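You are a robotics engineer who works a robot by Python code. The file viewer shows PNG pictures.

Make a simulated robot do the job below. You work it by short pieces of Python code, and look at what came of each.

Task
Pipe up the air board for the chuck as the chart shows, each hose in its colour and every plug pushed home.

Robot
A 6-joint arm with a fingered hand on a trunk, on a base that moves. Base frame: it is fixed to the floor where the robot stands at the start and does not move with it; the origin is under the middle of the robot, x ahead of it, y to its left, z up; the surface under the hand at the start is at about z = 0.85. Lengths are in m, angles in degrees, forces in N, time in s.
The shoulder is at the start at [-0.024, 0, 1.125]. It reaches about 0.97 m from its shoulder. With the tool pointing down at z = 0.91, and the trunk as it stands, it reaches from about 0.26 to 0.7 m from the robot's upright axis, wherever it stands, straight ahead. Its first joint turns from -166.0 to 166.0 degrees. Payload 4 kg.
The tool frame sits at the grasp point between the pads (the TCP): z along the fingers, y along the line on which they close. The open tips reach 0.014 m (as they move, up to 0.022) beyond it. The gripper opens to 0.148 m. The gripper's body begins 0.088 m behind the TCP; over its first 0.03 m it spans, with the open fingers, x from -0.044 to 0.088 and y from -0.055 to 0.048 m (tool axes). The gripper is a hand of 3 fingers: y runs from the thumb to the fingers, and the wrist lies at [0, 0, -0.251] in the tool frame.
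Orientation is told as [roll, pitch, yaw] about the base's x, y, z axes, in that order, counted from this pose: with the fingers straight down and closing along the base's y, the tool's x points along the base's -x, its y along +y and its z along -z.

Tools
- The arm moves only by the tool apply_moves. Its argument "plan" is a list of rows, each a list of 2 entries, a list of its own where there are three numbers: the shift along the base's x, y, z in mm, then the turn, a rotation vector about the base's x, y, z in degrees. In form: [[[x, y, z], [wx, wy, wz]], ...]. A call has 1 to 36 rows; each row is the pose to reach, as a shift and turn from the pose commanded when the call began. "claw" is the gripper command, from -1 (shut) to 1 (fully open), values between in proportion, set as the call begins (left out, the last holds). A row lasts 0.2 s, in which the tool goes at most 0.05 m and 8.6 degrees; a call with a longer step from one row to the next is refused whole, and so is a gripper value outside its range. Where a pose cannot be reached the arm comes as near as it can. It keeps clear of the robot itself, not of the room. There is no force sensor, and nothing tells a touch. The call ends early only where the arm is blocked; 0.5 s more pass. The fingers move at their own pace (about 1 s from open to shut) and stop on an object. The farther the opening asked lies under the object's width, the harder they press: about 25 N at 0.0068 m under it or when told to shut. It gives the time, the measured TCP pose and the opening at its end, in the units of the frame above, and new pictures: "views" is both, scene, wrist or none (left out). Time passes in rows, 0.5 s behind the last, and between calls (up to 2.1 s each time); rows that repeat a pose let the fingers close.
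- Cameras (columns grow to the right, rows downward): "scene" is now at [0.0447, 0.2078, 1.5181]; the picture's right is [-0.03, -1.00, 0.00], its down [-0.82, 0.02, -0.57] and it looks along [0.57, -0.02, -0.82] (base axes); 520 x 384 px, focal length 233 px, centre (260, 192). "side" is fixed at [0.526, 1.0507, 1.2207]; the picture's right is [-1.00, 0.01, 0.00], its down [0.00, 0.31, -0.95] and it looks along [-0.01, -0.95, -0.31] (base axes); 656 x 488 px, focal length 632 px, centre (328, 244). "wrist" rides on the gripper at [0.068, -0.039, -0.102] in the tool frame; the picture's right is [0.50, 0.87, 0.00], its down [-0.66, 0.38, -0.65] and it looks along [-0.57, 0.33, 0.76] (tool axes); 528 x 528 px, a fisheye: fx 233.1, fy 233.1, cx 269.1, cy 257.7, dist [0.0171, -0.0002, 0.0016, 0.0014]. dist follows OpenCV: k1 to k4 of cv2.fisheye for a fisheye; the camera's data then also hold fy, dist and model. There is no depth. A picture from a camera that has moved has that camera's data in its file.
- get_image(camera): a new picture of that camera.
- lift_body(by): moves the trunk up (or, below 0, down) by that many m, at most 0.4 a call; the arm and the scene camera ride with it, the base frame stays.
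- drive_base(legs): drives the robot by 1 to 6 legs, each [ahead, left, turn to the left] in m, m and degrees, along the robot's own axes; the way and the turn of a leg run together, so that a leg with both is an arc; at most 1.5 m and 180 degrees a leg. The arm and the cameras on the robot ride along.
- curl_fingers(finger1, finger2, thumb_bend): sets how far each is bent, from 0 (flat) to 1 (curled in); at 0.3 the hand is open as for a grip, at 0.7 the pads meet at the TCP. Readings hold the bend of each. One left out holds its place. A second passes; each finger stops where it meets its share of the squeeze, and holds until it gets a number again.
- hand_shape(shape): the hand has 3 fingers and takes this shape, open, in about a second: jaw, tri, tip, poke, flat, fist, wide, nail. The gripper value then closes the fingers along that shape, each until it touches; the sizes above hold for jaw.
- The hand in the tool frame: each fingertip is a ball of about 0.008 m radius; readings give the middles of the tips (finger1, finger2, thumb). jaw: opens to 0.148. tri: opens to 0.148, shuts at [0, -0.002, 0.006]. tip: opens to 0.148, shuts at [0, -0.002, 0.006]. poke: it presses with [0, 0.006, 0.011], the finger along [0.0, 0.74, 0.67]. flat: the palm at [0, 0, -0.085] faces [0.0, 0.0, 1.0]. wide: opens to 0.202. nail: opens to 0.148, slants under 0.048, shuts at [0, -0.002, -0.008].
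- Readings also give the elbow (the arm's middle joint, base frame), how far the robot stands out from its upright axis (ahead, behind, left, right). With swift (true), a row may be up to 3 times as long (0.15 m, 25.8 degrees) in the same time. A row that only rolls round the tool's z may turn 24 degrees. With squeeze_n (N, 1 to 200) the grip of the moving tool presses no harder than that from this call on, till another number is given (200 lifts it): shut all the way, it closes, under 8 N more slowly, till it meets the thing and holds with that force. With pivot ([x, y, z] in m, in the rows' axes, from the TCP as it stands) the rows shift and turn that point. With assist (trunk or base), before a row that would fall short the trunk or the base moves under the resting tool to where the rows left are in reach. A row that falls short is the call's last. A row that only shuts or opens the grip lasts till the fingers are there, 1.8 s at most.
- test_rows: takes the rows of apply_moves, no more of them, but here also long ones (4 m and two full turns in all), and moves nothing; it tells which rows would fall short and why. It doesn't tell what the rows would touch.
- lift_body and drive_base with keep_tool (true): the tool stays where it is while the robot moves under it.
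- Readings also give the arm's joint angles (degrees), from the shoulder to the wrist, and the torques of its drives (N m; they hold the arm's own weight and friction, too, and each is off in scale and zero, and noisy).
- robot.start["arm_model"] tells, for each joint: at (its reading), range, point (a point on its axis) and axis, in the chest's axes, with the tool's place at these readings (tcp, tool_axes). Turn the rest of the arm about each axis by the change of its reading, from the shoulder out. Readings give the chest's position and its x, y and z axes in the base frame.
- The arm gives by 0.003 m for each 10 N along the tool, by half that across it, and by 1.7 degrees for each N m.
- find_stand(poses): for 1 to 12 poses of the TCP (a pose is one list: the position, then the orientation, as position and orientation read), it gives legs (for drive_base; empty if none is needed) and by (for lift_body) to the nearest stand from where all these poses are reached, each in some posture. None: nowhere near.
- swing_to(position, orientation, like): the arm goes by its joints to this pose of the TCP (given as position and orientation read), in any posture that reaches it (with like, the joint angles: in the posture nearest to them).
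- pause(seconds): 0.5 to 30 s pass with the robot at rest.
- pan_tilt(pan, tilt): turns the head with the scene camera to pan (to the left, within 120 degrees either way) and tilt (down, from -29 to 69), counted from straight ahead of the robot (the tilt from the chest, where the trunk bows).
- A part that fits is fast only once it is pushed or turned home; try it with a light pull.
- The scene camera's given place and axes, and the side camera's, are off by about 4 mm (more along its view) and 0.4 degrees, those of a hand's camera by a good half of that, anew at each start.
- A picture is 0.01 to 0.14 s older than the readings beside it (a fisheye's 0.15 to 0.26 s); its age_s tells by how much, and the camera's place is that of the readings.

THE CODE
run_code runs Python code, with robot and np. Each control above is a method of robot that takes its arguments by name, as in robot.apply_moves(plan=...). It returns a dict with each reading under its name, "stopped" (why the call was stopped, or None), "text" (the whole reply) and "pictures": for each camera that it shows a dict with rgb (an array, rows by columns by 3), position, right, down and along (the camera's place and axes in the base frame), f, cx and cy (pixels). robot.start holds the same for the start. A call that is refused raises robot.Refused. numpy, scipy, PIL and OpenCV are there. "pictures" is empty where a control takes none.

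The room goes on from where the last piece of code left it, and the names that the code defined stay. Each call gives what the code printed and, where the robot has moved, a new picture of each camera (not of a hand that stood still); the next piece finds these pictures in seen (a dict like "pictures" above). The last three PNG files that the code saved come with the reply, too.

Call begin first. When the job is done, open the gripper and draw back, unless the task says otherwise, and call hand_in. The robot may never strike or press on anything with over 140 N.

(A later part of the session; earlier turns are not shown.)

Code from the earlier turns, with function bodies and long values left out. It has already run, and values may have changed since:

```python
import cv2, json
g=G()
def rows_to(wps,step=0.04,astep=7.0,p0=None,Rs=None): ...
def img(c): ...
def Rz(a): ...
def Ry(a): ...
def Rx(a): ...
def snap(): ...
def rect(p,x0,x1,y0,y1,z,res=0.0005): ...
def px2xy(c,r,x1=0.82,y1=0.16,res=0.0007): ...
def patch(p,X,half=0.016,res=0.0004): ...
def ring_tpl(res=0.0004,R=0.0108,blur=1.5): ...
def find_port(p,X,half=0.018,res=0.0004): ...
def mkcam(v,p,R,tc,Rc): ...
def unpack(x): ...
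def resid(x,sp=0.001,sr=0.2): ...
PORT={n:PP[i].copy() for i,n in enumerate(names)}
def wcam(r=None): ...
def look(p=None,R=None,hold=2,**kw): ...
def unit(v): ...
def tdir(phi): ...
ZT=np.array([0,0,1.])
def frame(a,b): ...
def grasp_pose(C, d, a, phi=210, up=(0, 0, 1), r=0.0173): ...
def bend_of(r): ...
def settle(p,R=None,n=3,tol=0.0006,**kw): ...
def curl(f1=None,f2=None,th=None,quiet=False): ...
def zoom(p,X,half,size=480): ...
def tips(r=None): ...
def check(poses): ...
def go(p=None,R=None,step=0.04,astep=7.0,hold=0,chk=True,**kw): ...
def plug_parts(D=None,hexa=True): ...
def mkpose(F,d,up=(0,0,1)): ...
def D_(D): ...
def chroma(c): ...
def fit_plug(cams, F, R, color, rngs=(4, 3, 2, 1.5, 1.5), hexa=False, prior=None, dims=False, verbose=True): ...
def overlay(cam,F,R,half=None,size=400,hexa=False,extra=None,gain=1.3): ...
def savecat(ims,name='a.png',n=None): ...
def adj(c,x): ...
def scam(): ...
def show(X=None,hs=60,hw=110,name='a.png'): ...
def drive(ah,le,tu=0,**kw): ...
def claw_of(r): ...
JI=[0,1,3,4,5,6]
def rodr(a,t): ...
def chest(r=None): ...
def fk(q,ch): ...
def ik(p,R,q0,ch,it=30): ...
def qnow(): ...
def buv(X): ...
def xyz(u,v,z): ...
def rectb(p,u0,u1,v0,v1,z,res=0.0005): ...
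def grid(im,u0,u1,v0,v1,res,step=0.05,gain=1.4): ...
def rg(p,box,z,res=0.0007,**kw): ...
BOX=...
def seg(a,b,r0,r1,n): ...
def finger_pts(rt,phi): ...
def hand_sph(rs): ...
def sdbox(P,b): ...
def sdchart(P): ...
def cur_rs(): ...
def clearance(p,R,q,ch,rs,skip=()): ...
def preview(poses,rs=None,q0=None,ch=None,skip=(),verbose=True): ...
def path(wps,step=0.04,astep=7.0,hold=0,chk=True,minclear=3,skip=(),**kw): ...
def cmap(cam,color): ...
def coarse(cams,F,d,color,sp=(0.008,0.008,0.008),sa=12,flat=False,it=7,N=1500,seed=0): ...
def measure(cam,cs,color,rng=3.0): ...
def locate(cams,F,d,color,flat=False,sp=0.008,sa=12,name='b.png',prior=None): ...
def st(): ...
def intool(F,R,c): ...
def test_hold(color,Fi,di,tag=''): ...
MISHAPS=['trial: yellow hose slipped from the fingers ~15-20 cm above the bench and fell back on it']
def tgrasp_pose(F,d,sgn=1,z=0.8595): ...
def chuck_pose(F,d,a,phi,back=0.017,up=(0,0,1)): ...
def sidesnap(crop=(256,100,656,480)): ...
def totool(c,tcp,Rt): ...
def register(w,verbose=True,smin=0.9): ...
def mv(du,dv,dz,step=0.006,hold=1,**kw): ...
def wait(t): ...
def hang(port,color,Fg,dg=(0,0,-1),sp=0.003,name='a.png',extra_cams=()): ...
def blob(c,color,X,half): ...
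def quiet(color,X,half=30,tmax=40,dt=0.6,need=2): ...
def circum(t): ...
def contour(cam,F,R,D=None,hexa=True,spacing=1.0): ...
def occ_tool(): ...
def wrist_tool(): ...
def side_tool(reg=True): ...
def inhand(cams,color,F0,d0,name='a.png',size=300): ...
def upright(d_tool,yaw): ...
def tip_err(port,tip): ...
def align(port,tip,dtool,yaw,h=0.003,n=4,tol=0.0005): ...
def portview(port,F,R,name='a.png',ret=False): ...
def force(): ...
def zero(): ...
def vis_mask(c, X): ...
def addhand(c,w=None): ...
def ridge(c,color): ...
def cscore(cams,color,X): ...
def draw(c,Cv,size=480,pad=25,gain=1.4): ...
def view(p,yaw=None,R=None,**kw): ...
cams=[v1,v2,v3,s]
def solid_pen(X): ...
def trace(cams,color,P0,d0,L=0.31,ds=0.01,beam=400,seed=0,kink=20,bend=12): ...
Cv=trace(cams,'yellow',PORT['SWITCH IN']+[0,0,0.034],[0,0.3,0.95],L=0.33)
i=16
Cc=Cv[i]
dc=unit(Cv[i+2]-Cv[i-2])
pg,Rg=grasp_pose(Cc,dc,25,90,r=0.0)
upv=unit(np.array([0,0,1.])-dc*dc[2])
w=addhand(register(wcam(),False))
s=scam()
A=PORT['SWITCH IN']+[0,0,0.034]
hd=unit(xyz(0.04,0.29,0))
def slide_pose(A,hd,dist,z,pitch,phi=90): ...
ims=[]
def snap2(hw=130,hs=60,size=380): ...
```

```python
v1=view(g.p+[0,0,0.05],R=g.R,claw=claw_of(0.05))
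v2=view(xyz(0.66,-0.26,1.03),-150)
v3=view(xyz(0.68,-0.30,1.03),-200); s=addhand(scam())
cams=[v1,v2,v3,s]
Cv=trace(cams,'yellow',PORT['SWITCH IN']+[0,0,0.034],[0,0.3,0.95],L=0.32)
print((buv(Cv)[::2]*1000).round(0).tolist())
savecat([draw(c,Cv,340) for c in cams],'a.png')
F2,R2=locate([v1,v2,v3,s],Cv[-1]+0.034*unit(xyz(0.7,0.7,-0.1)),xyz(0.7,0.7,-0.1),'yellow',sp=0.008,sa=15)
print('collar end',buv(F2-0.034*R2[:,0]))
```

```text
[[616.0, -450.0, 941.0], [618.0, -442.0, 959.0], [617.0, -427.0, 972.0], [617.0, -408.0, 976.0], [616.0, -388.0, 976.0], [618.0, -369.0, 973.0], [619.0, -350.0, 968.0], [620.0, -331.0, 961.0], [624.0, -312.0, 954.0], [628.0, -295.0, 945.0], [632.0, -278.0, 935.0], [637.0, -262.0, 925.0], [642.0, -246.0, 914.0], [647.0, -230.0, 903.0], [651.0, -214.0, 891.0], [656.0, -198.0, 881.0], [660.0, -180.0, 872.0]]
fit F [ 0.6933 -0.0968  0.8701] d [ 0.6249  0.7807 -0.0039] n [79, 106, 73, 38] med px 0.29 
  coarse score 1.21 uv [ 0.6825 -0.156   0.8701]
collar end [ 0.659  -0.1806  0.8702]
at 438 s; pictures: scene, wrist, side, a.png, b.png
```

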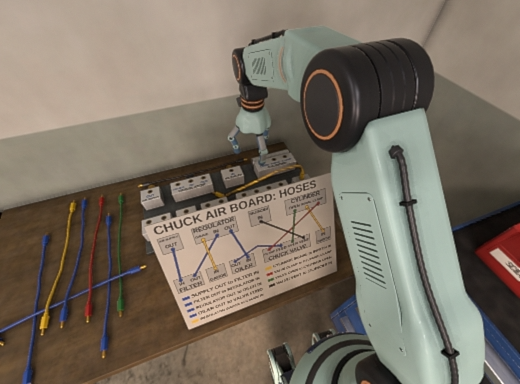

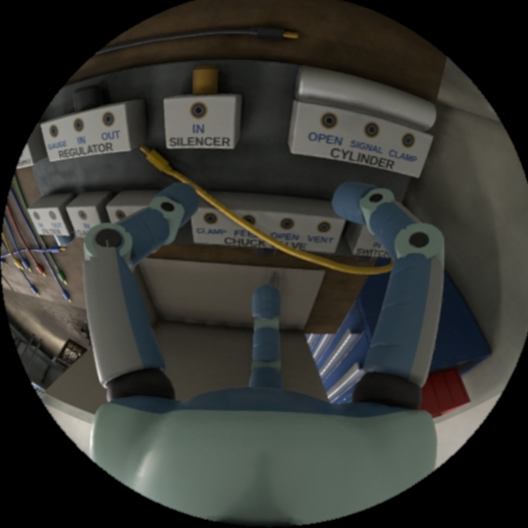

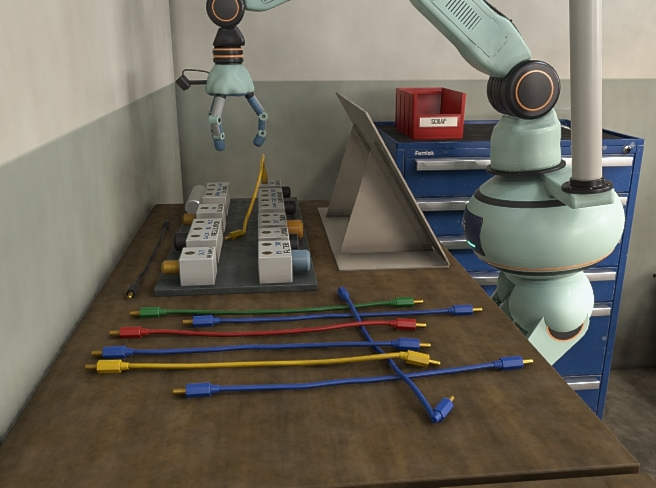

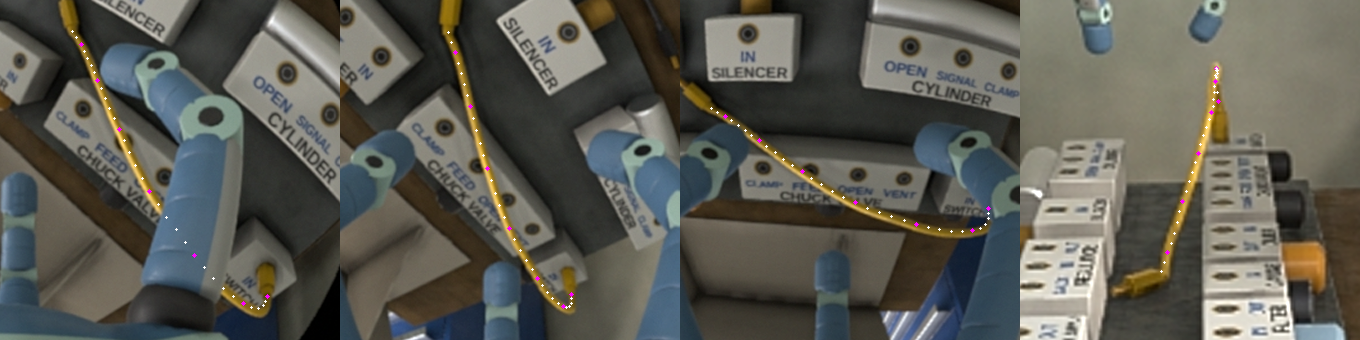

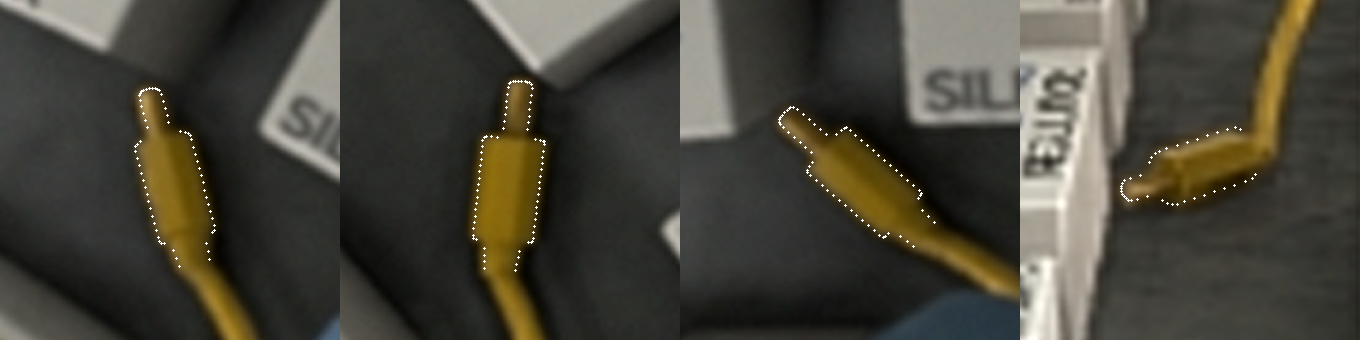

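```python
i=16; Cc=Cv[i]; dc=unit(Cv[i+2]-Cv[i-2]); upv=unit(np.array([0,0,1.])-dc*dc[2]); print(buv(Cc),buv(dc))
pg,Rg=grasp_pose(Cc-0.012*upv,dc,25,90,r=0.0)
go(pg+[0,0,0.07],Rg)
curl(bend_of(0.022),bend_of(0.022),bend_of(0.034)); wait(0.5)
go(pg+0.025*upv,Rg,step=0.015)
go(pg,Rg,step=0.007,hold=1)
ims=[]; snap2()
curl(bend_of(0.005),bend_of(0.005),bend_of(0.024)); wait(0.5); st(); snap2(); zero()
A=PORT['SWITCH IN']+[0,0,0.034]; hd=unit(xyz(0.04,0.29,0))
for dist,z in [(0.15,0.965),(0.18,0.968)]:
    go(*slide_pose(A,hd,dist,z,45),step=0.005,hold=1); snap2(); st()
savecat([cv2.resize(i_,(340,680)) for i_ in ims])
```

```text
[ 0.6236 -0.3124  0.9536] [ 0.1937  0.9051 -0.3785]
at [ 0.6492 -0.264   1.0182] [-42.7   0.  172.8] err [2.1 2.2 1.3] [-0.1  0.  -0.1] open 0.0839 q [13.4, 30.0, 0.0, 93.3, 49.7, 66.0, 55.3]
bend [0.62, 0.62, 0.55] tips [[0.0211, 0.0123, 0.0056], [-0.0194, 0.0121, 0.0052], [0.0004, -0.0359, 0.0066]] None
at [ 0.6487 -0.2544  0.9702] [-42.7  -0.2 172.9] err [0.5 2.4 0.2] [-0.   0.2  0. ] open 0.0369 q [12.4, 34.3, 0.0, 94.7, 52.1, 61.8, 51.2]
at [ 0.6473 -0.2646  0.9473] [-42.7  -0.1 172.9] err [0.2 1.6 0.4] [-0.   0.1  0. ] open 0.0369 q [13.3, 36.8, 0.0, 94.7, 52.9, 60.8, 48.3]
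bend [0.7, 0.7, 0.62] tips [[0.0068, 0.0043, 0.005], [-0.0065, 0.0036, 0.0044], [-0.0001, -0.024, 0.0056]] None
tips(tool) [[6.8, 4.3, 5.0], [-6.5, 3.6, 4.4], [-0.1, -24.0, 5.6]] open 0.0138 tq [0.6, -21.47, 0.5, -5.32, 0.52, 0.58, 0.01]
at [ 0.6599 -0.2494  0.9691] [-44.6   0.2 177. ] err [ 0.2  0.8 -0.1] [-0.4 -0.2 -0.1] open 0.0138 q [12.0, 37.5, 0.0, 89.5, 51.4, 66.1, 49.9]
tips(tool) [[6.8, 4.3, 5.0], [-6.5, 3.6, 4.4], [-0.1, -24.0, 5.6]] open 0.0138 tq [-0.2, -21.68, 0.29, -5.65, 0.67, 0.73, 0.04]
at [ 0.662  -0.2195  0.9733] [-44.6   0.2 177.1] err [0.8 0.7 1.1] [-0.4 -0.2  0. ] open 0.0137 q [8.9, 36.7, 0.0, 90.4, 52.6, 64.1, 51.3]
tips(tool) [[6.0, 3.6, 5.2], [-5.8, 4.2, 5.1], [-0.1, -24.0, 5.6]] open 0.0137 tq [-0.08, -21.56, 0.41, -5.77, 0.71, 0.69, 0.05]
at 449 s; pictures: scene, wrist, side, a.png
```

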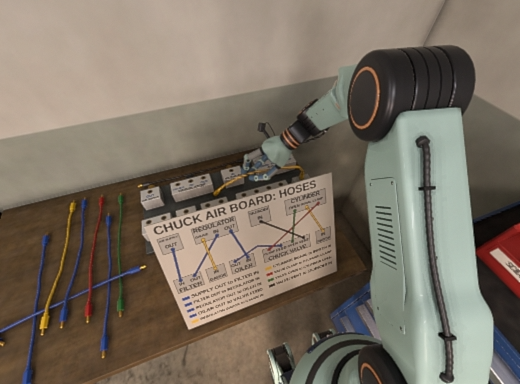

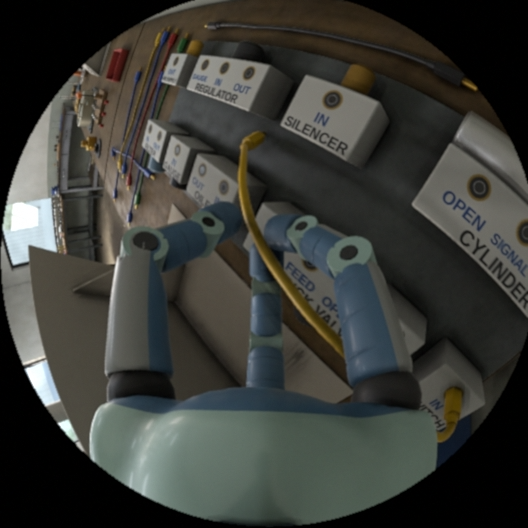

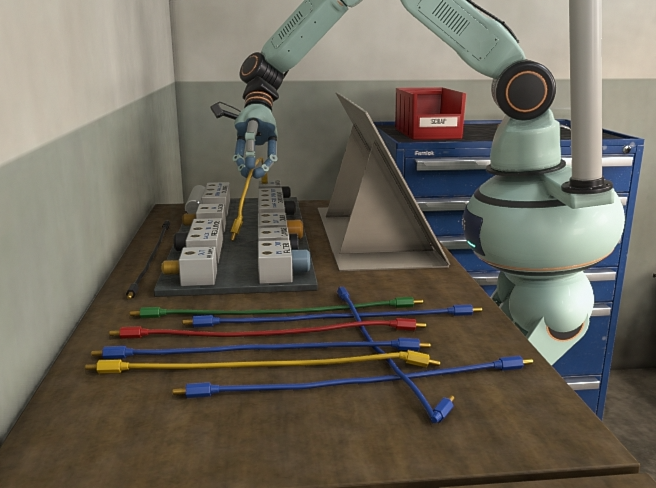

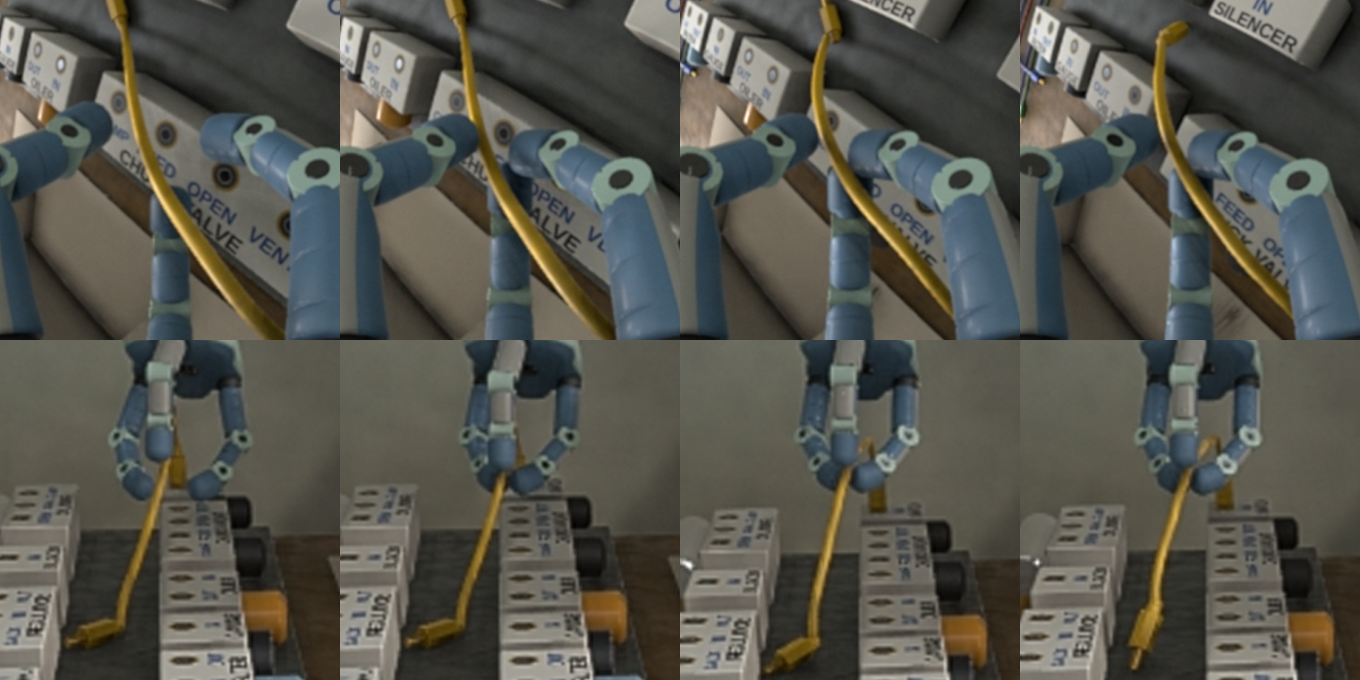

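```python
ims=[]
for dist,z in [(0.21,0.97),(0.24,0.972),(0.265,0.974),(0.28,0.975)]:
    go(*slide_pose(A,hd,dist,z,45),step=0.005,hold=1,quiet=True); snap2(); st()
    if abs(g.last['joint torques'][0]-g.t0[0])>2.2: break
savecat([cv2.resize(i_,(340,680)) for i_ in ims])
```

```text
tips(tool) [[6.0, 3.6, 5.2], [-5.8, 4.2, 5.1], [-0.1, -24.0, 5.6]] open 0.0137 tq [-0.2, -21.74, 0.44, -5.34, 0.85, 0.59, 0.0]
tips(tool) [[6.0, 3.6, 5.2], [-5.8, 4.2, 5.1], [-0.1, -24.0, 5.6]] open 0.0136 tq [0.2, -21.9, 0.38, -5.54, 0.71, 0.48, -0.01]
tips(tool) [[6.0, 3.6, 5.2], [-5.8, 4.2, 5.1], [-0.1, -24.0, 5.6]] open 0.0132 tq [-0.38, -22.38, 0.41, -5.33, 0.74, 0.43, -0.02]
tips(tool) [[6.6, 2.9, 4.4], [-5.8, 4.2, 5.1], [-0.1, -24.0, 5.6]] open 0.0132 tq [-0.25, -22.48, 0.41, -5.39, 0.71, 0.47, -0.05]
at 456 s; pictures: scene, wrist, side, a.png
```

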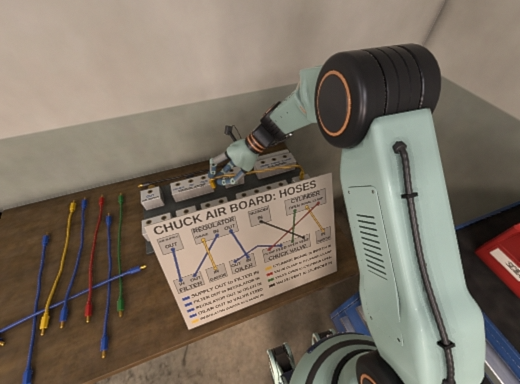

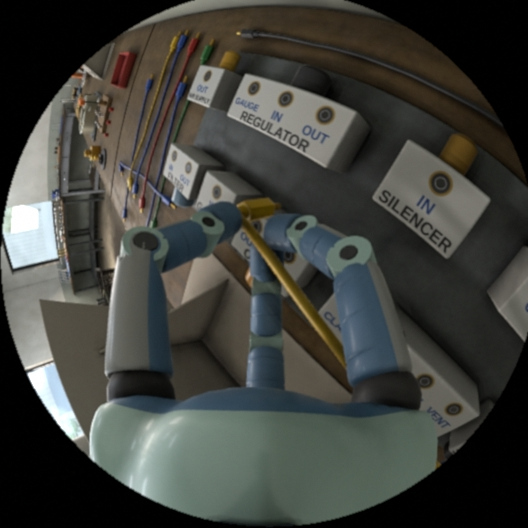

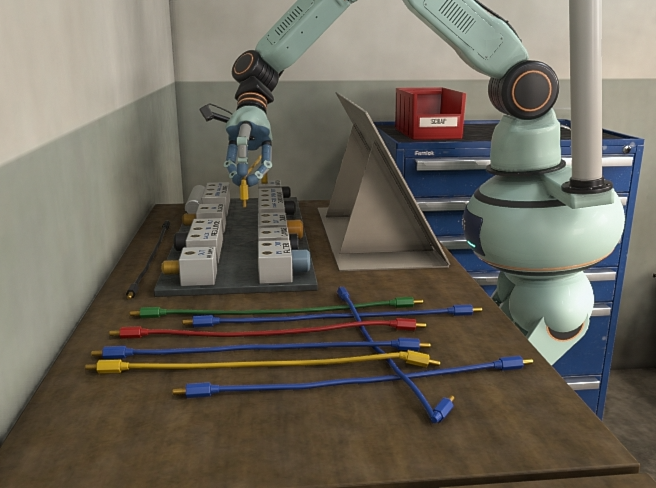

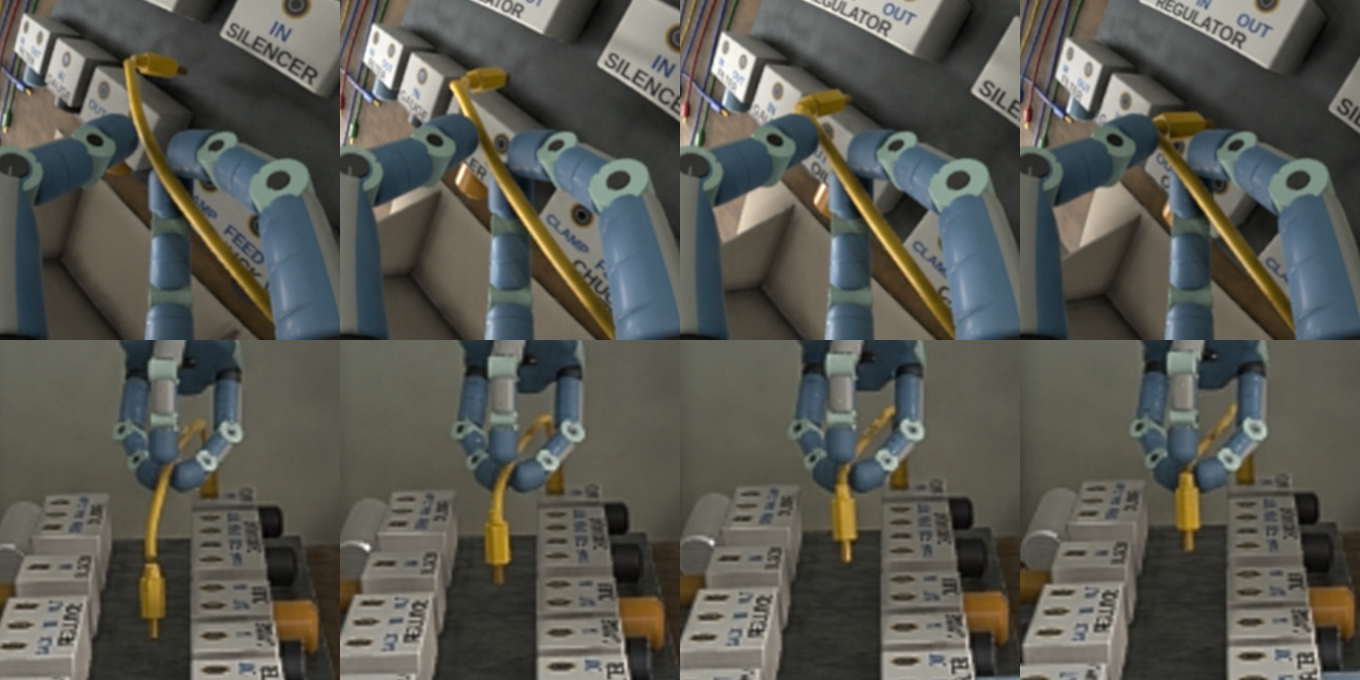

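```python
def pendant(color,guess_tool=None,name='a.png',sp=0.005,use_side=True):
    w=register(wcam(),False); s=scam()
    oc=occ_tool(); 
    for c in (w,s): c['occ']=np.c_[w['tcp']+oc[:,:3]@w['Rt'].T,oc[:,3]]
    Fg=w['tcp']+w['Rt']@np.array(guess_tool)+[0,0,-0.034]
    cams=[w,s] if use_side else [w]
    F,R=locate(cams,Fg,[0,0,-1],color,sp=sp,sa=5,name=None)
    E=F-0.0343*R[:,0]; Et=w['Rt'].T@(E-w['tcp']); print('hose end in tool',(Et*1000).round(1),'d tool',(w['Rt'].T@R[:,0]).round(2))
    if name: savecat([overlay(c,F,R,size=420,gain=1.5) for c in (w,s)],name)
    return Et,w['Rt'].T@R[:,0]
Et,_=pendant('yellow',[0,-0.012,0.022],name='b.png')
curl(None,None,bend_of(0.034),quiet=True)
for dist,z,pit in [(0.272,1.01,60),(0.262,1.05,78),(0.25,1.08,90)]:
    go(*slide_pose(A,hd,dist,z,pit) if pit<90 else (slide_pose(A,hd,dist,z,89.9)),step=0.006,astep=3,hold=1,quiet=True)
wait(2); st()
Et,_=pendant('yellow',[0,-0.02,-0.008],sp=0.008)
```

```text
fit F [ 0.6638 -0.089   0.9446] d [-0.0334  0.243  -0.9694] n [27, 63] med px 0.18 
  coarse score 0.88 uv [ 0.6537 -0.1457  0.9446]
hose end in tool [ -1.6 -15.3  15. ] d tool [-0.05  0.51  0.86]
tips(tool) [[6.5, 2.7, 5.3], [-6.8, 4.4, 5.8], [0.4, -35.6, 6.0]] open 0.0252 tq [-0.52, -21.36, 0.42, -6.89, 0.15, -0.04, 0.03]
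fit F [ 0.6633 -0.1256  1.0555] d [ 0.0174 -0.0253 -0.9995] n [66, 8] med px 0.25 
  coarse score 0.83 uv [ 0.65   -0.1822  1.0555]
hose end in tool [ -3.5 -19.8  -3.8] d tool [0.01 0.03 1.  ]
at 468 s; pictures: scene, wrist, side, b.png, a.png
```

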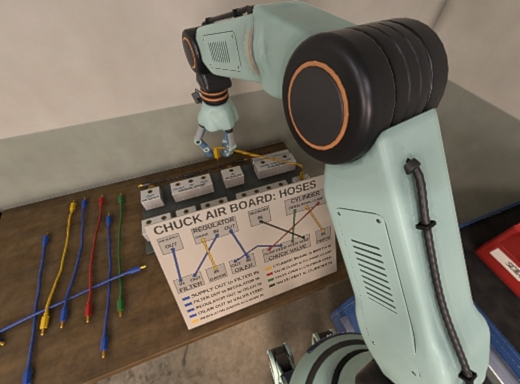

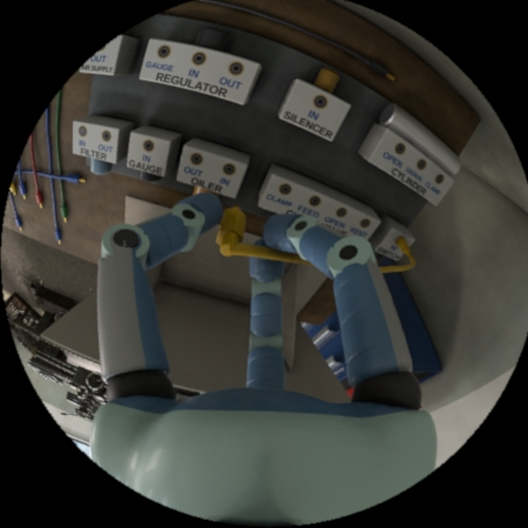

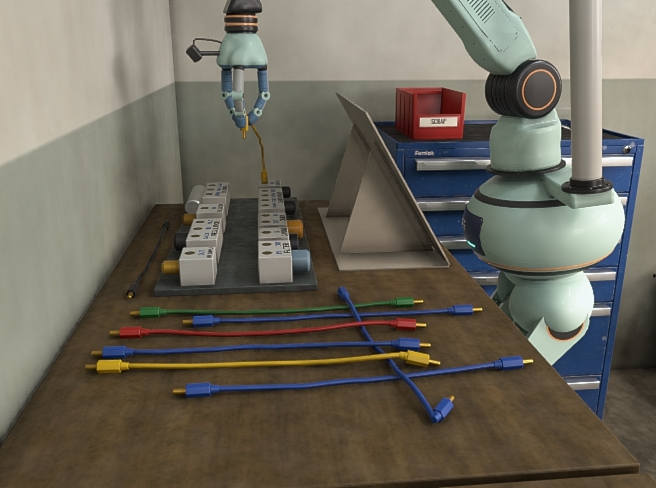

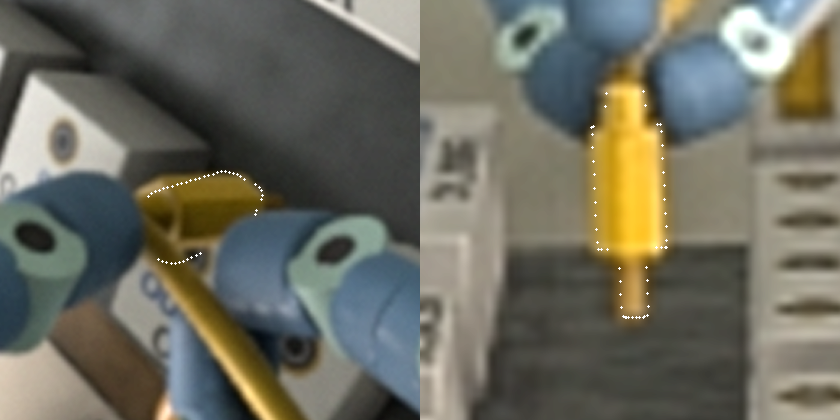

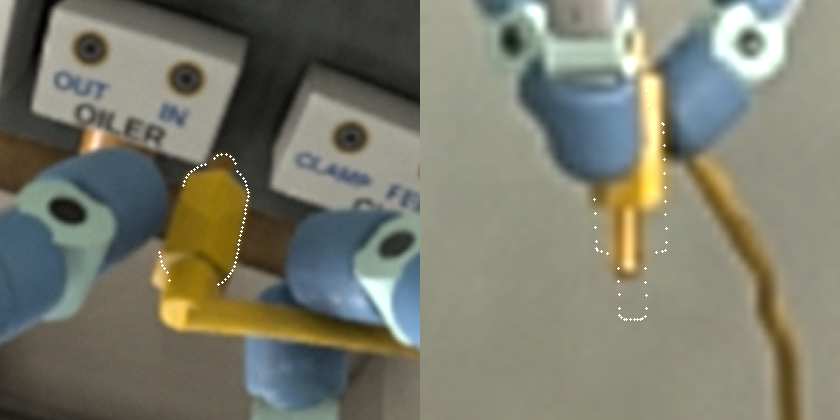

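```python
def pendant(color,guess_tool=None,name='a.png',sp=0.004,use_side=True):
    w=register(wcam(),False); s=scam(); addhand(w); addhand(s)
    oc=occ_tool()
    for c in (w,s): c['occ']=np.c_[w['tcp']+oc[:,:3]@w['Rt'].T,oc[:,3]]
    Fg=w['tcp']+w['Rt']@np.array(guess_tool)+[0,0,-0.034]
    cams=[w,s] if use_side else [w]
    F1,d1,sc=coarse([w],Fg,[0,0,-1],color,(sp,sp,sp),3)
    xa=w['Rt'][:,0]
    # slide along the wrist ray to the plane x_tool = 0
    rv=unit(F1-w['position']); F1=F1-rv*((F1-w['tcp'])@xa)/(rv@xa)
    F,R=fit_plug(cams,*mkpose(F1,[0,0,-1]),color,rngs=(3,2,1.5,1.5),prior=lambda F,R:np.r_[(F-0.03*R[:,0]-w['tcp'])@xa/0.0005,R[:2,0]/0.03])
    E=F-0.0343*R[:,0]; Et=w['Rt'].T@(E-w['tcp']); print('hose end in tool',(Et*1000).round(1),'d tool',(w['Rt'].T@R[:,0]).round(2))
    if name: savecat([overlay(c,F,R,size=420,gain=1.5) for c in (w,s)],name)
    return Et,w['Rt'].T@R[:,0]
Et,_=pendant('yellow',[0,-0.021,-0.012],name='b.png')
up_dir=unit(g.p-A)
go(g.p+0.008*up_dir,step=0.003,hold=2,quiet=True); wait(1)
Et,_=pendant('yellow',Et+[0,0.007,0.003]); st()
```

```text
fit F [ 0.6647 -0.1239  1.0647] d [-0.1567 -0.039  -0.9869] n [31, 28] med px 0.22 
hose end in tool [  3.8 -22.4 -12.5] d tool [-0.16  0.05  0.99]
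fit F [ 0.6636 -0.1245  1.0685] d [ 0.0217  0.0059 -0.9997] n [77, 34] med px 0.23 
hose end in tool [ -3.5 -12.6 -12.8] d tool [ 0.02 -0.    1.  ]
tips(tool) [[6.5, 2.7, 5.3], [-6.8, 4.4, 5.8], [0.4, -35.6, 6.0]] open 0.0252 tq [-0.67, -21.19, 0.43, -7.06, 0.17, 0.01, 0.03]
at 472 s; pictures: scene, wrist, side, b.png, a.png
```

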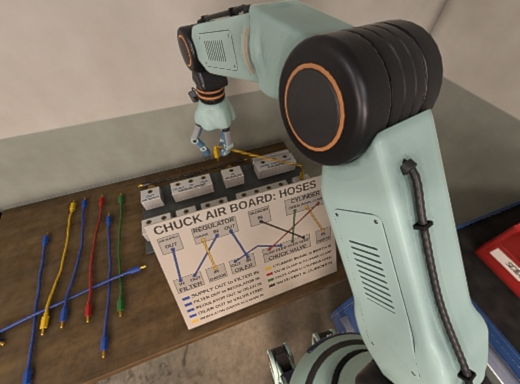

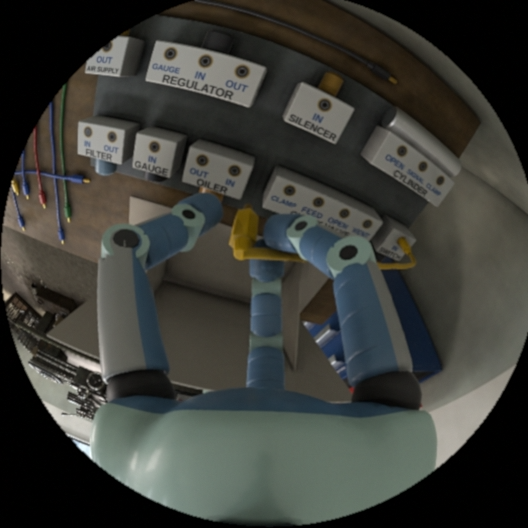

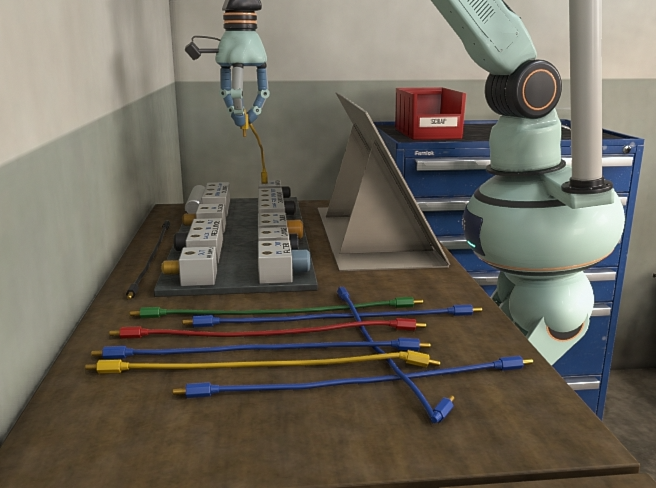

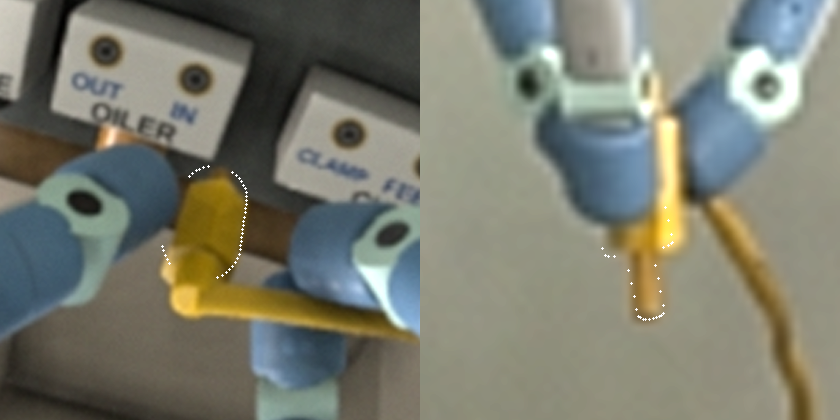

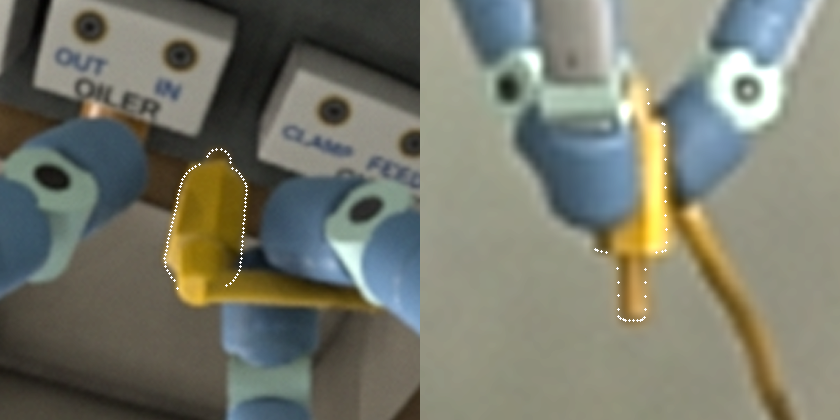

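```python
ims=[]
def snap3(size=330):
    w=wcam(); s=scam(); X=w['tcp']+w['Rt']@[0,-0.004,0.008]; ims.append(np.vstack([np.clip(zoom(w,X,60,size)*1.5,0,255).astype(np.uint8),zoom(s,X,22,size)]))
curl(bend_of(0.009),bend_of(0.009),bend_of(0.028),quiet=True); go(g.p+0.003*up_dir,hold=2,quiet=True); st(); snap3()
curl(None,None,0.70,quiet=True); wait(0.5); st(); snap3()
savecat(ims)
```

```text
tips(tool) [[7.9, 5.0, 6.2], [-8.0, 5.0, 5.8], [-0.2, -27.7, 5.9]] open 0.0195 tq [-0.53, -21.69, 0.44, -6.81, 0.15, -0.03, 0.01]
tips(tool) [[11.3, 6.0, 7.2], [-11.5, -4.7, 3.8], [-0.7, -1.0, 1.8]] open 0.0 tq [-0.46, -21.38, 0.39, -7.04, 0.13, 0.0, 0.01]
at 476 s; pictures: scene, wrist, side, a.png
```

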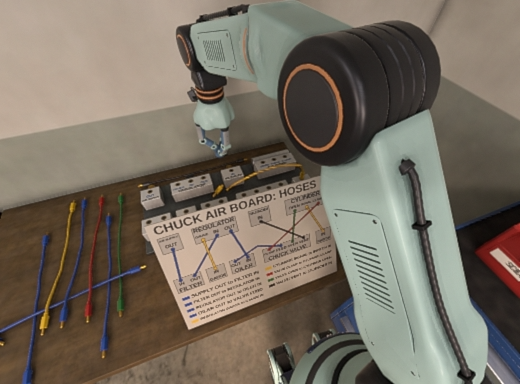

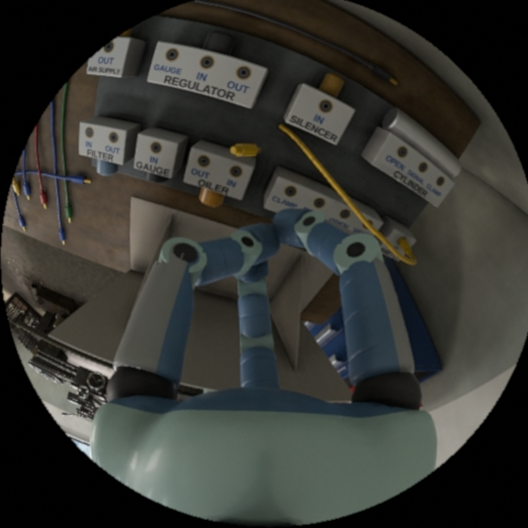

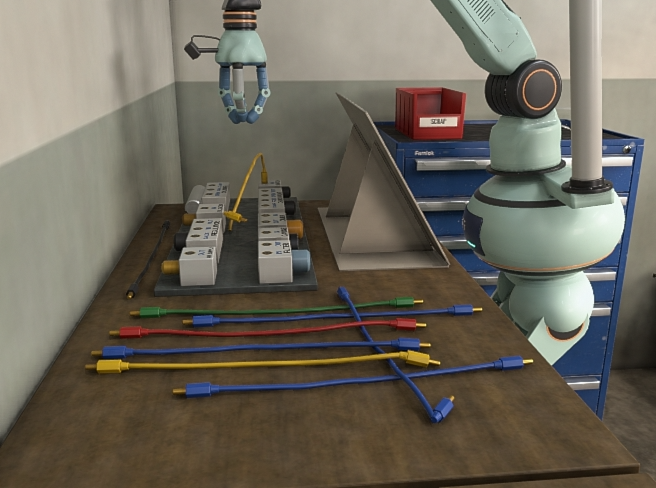

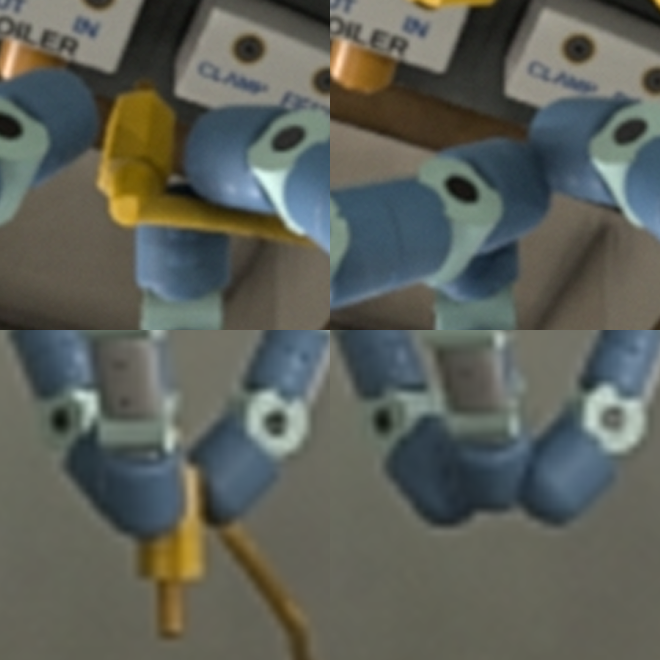

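```python
MISHAPS.append('free end of first yellow hose was pushed out of the fingers ~20 cm above the board and fell into the lane')
def survey(port,color,pts,d0=None,L=0.32,name='a.png',claw=0.3):
    cams=[view(xyz(*p[:3]),p[3],**(dict(claw=claw) if k==0 else {})) for k,p in enumerate(pts)]; cams.append(addhand(scam()))
    Cv=trace(cams,color,PORT[port]+[0,0,0.034],[0,0,1] if d0 is None else d0,L=L)
    print((buv(Cv)[::3]*1000).round(0).tolist())
    if name: savecat([draw(c,Cv,340) for c in cams],name)
    return Cv,cams
go(hold=2,claw=0.3,quiet=True); wait(2)
Cv,cams=survey('SWITCH IN','yellow',[(0.66,-0.26,1.03,-150),(0.68,-0.30,1.03,-205),(0.66,-0.35,1.05,-205)],[0,0.3,0.95])
```

```text
[[616.0, -450.0, 941.0], [618.0, -431.0, 963.0], [614.0, -404.0, 974.0], [617.0, -374.0, 971.0], [621.0, -345.0, 964.0], [626.0, -317.0, 955.0], [632.0, -291.0, 941.0], [638.0, -267.0, 925.0], [647.0, -243.0, 910.0], [656.0, -218.0, 895.0], [661.0, -192.0, 881.0]]
at 484 s; pictures: scene, wrist, side, a.png
```

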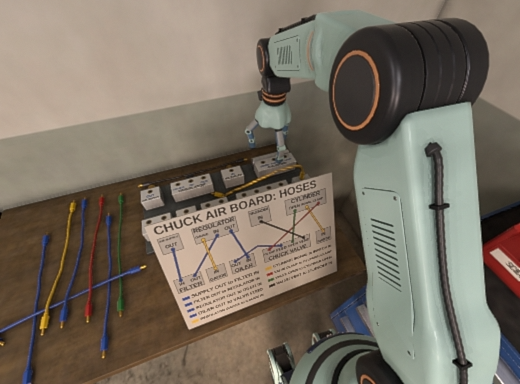

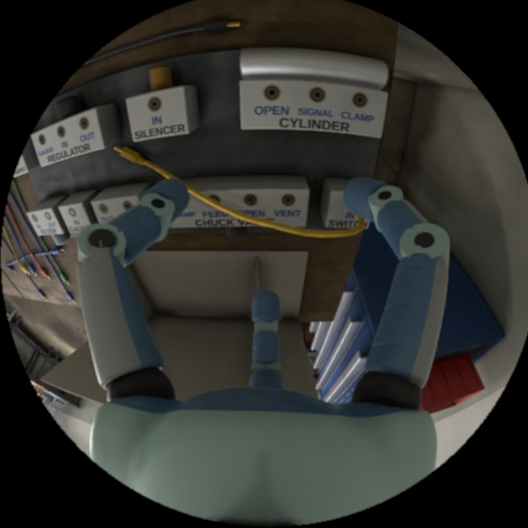

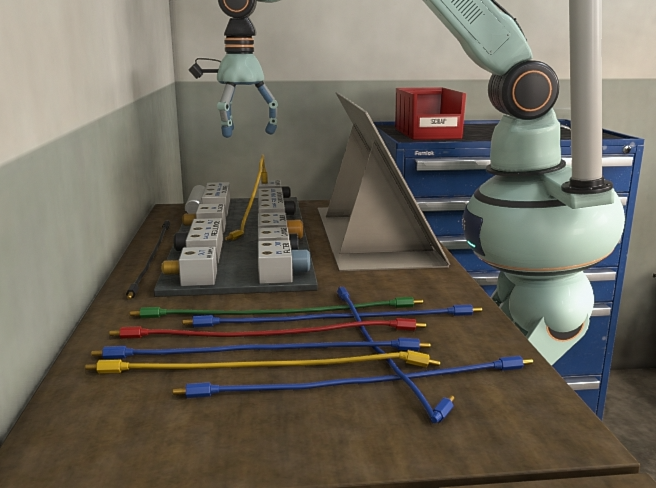

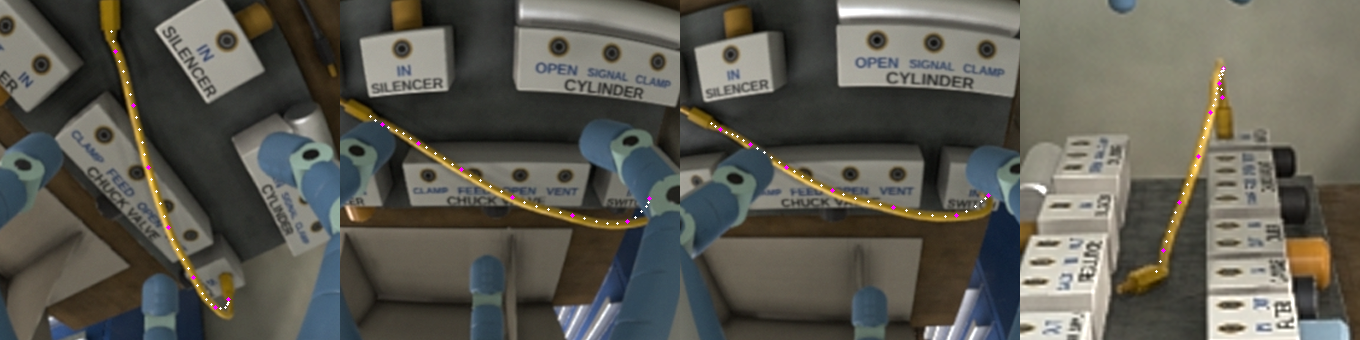

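```python
def cradle(Cv,i,a=25,phi=90,below=0.012,**kw):
    Cc=Cv[i]; dc=unit(Cv[i+2]-Cv[i-2]); upv=unit(ZT-dc*dc[2]); print('cradle at',buv(Cc),buv(dc))
    pg,Rg=grasp_pose(Cc-below*upv,dc,a,phi,r=0.0)
    go(pg+[0,0,0.07],Rg,quiet=True,**kw)
    curl(bend_of(0.022),bend_of(0.022),bend_of(0.034),quiet=True); wait(0.5)
    go(pg+0.025*upv,Rg,step=0.015,quiet=True,**kw); go(pg,Rg,step=0.007,hold=1,quiet=True,**kw)
    curl(bend_of(0.005),bend_of(0.005),bend_of(0.026),quiet=True); wait(0.5); zero()
def lat_force():
    q=qnow(); p,R,pts,axs=fk(q,chest()); tq=np.array(g.last['joint torques'])[JI]-g.t0
    return float(tq[0]/np.linalg.norm(np.cross(axs[0],p-pts[0])))
cradle(Cv,15); ims=[]; snap2()
for dist,z,pit in [(0.15,0.965,45),(0.21,0.972,45),(0.255,0.985,48),(0.27,1.01,60)]:
    go(*slide_pose(A,hd,dist,z,pit),step=0.006,astep=3,quiet=True); print('side force %.1f'%lat_force())
    if abs(lat_force())>4.5: raise RuntimeError('tension')
snap2(); curl(None,None,bend_of(0.036),quiet=True)
for dist,z,pit in [(0.262,1.05,78),(0.252,1.08,89.9)]:
    go(*slide_pose(A,hd,dist,z,pit),step=0.006,astep=3,hold=1,quiet=True); print('side force %.1f'%lat_force())
wait(2); st(); savecat([cv2.resize(i_,(280,560)) for i_ in ims],'b.png')
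Et,_=pendant('yellow',[0,-0.02,-0.012],sp=0.006)
```

```text
cradle at [ 0.6256 -0.3173  0.9547] [ 0.2035  0.9012 -0.3827]
side force -0.7
side force -2.3
side force -1.0
side force -4.4
side force -1.7
side force -2.5
tips(tool) [[5.7, 2.9, 5.0], [-6.5, 4.2, 5.2], [0.7, -36.8, 5.5]] open 0.0264 tq [-0.51, -21.19, 0.46, -6.97, 0.13, -0.01, 0.02]
fit F [ 0.6646 -0.1243  1.0643] d [ 0.0138 -0.0098 -0.9999] n [51, 23] med px 0.17 
hose end in tool [ -3.  -19.3 -12.8] d tool [0.01 0.01 1.  ]
at 506 s; pictures: scene, wrist, side, b.png, a.png
```

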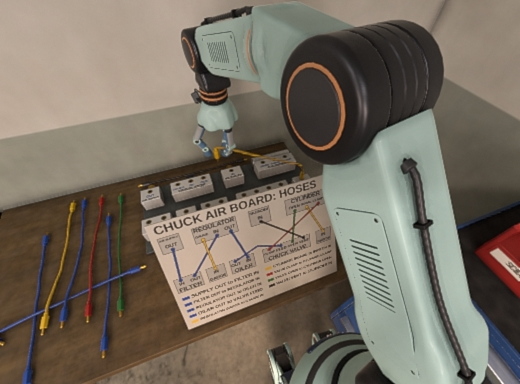

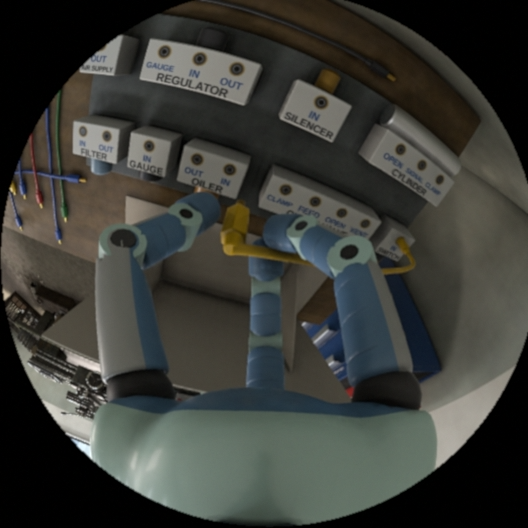

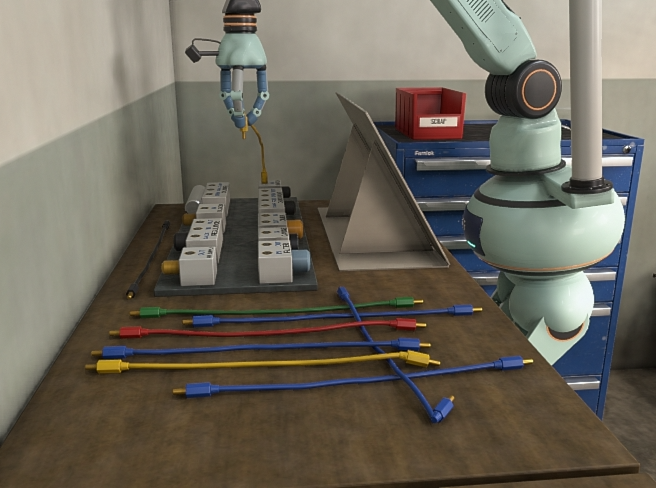

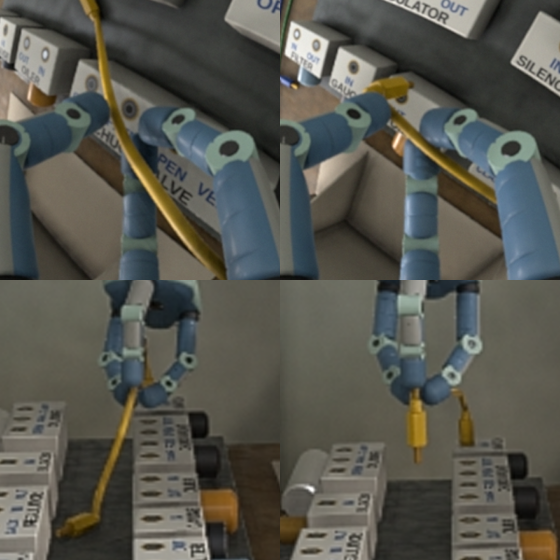

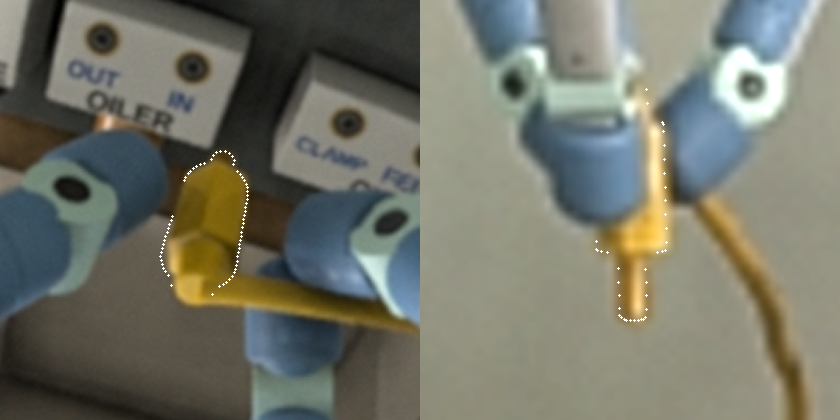

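```python
ims=[]
up_dir=unit(g.p-A)
go(g.p+0.004*up_dir,Rz(9)@g.R,step=0.002,astep=3,hold=1,quiet=True,squeeze_n=3)
curl(bend_of(0.0085),bend_of(0.0085),bend_of(0.030),quiet=True)
go(g.p+0.005*up_dir,step=0.002,hold=2,quiet=True); st(); snap3()
Et,_=pendant('yellow',[-1e-3,-0.011,-0.011],name=None)
curl(None,None,bend_of(0.021),quiet=True); wait(0.5); st(); snap3()
savecat(ims)
```

```text
tips(tool) [[8.2, 5.4, 6.1], [-8.6, 5.2, 6.3], [0.5, -31.2, 6.0]] open 0.0219 tq [-0.35, -21.49, 0.33, -6.96, 0.15, 0.02, 0.02]
fit F [ 0.6631 -0.1257  1.0522] d [-0.0079 -0.0014 -1.    ] n [53, 8] med px 0.22 
hose end in tool [ -1.5 -10.7   3.5] d tool [-0.01  0.    1.  ]
tips(tool) [[8.7, 5.5, 5.8], [-8.6, 5.2, 6.3], [0.2, -20.5, 5.9]] open 0.0135 tq [-0.56, -21.36, 0.43, -6.77, 0.1, -0.01, 0.01]
at 512 s; pictures: scene, wrist, side, a.png
```

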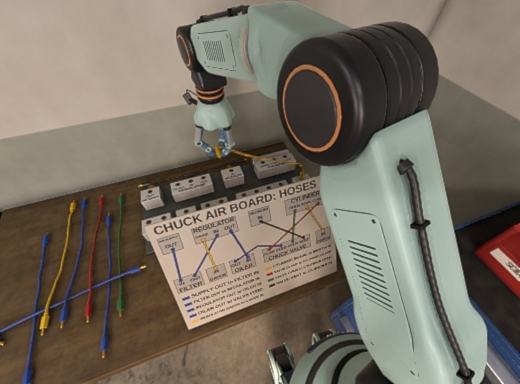

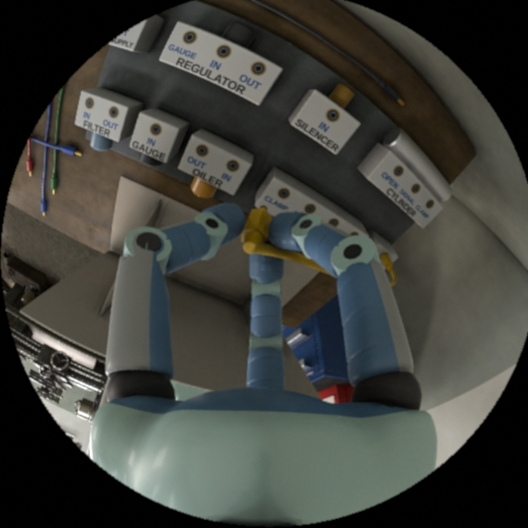

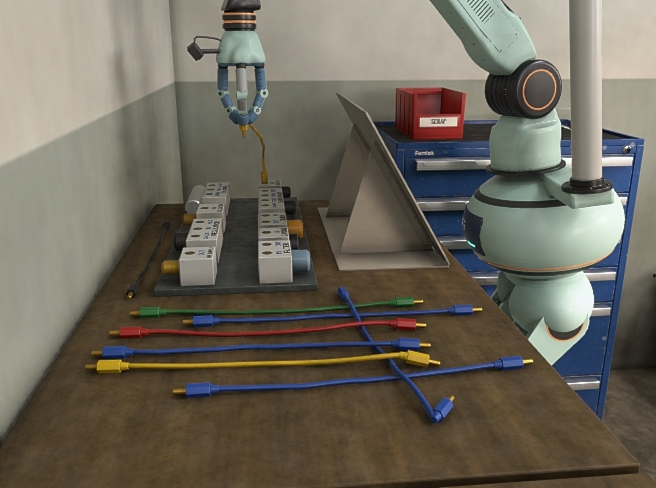

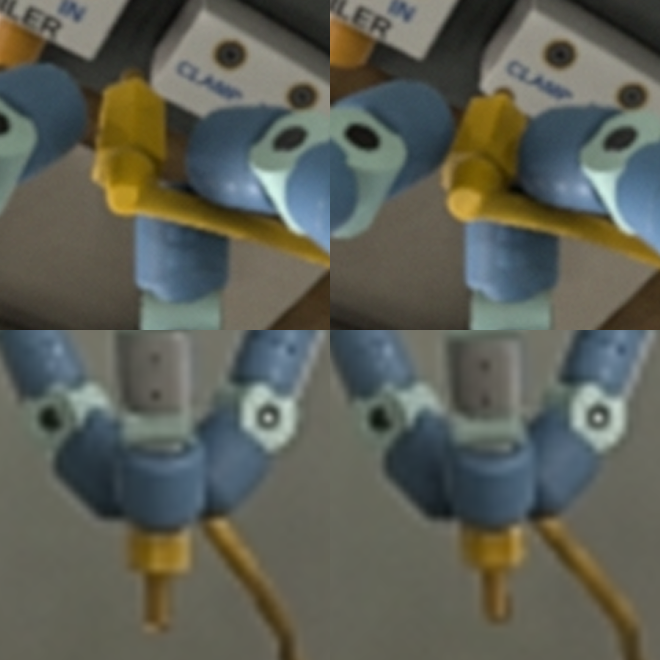

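```python
ims=[]
go(g.p+0.004*up_dir,step=0.002,hold=2,quiet=True); st(); snap3()
go(hold=6,claw=-1,squeeze_n=8,quiet=True,chk=False); st(); snap3()
savecat(ims)
```

```text
tips(tool) [[9.2, 4.6, 5.9], [-8.6, 5.2, 6.3], [0.2, -20.5, 5.9]] open 0.012 tq [-0.46, -21.24, 0.5, -7.01, 0.18, 0.03, 0.01]
tips(tool) [[8.1, 4.1, 5.3], [-3.5, 2.2, 6.5], [0.0, -19.6, 5.4]] open 0.012 tq [-0.71, -21.48, 0.49, -7.0, 0.15, -0.01, -0.01]
at 514 s; pictures: scene, wrist, side, a.png
```

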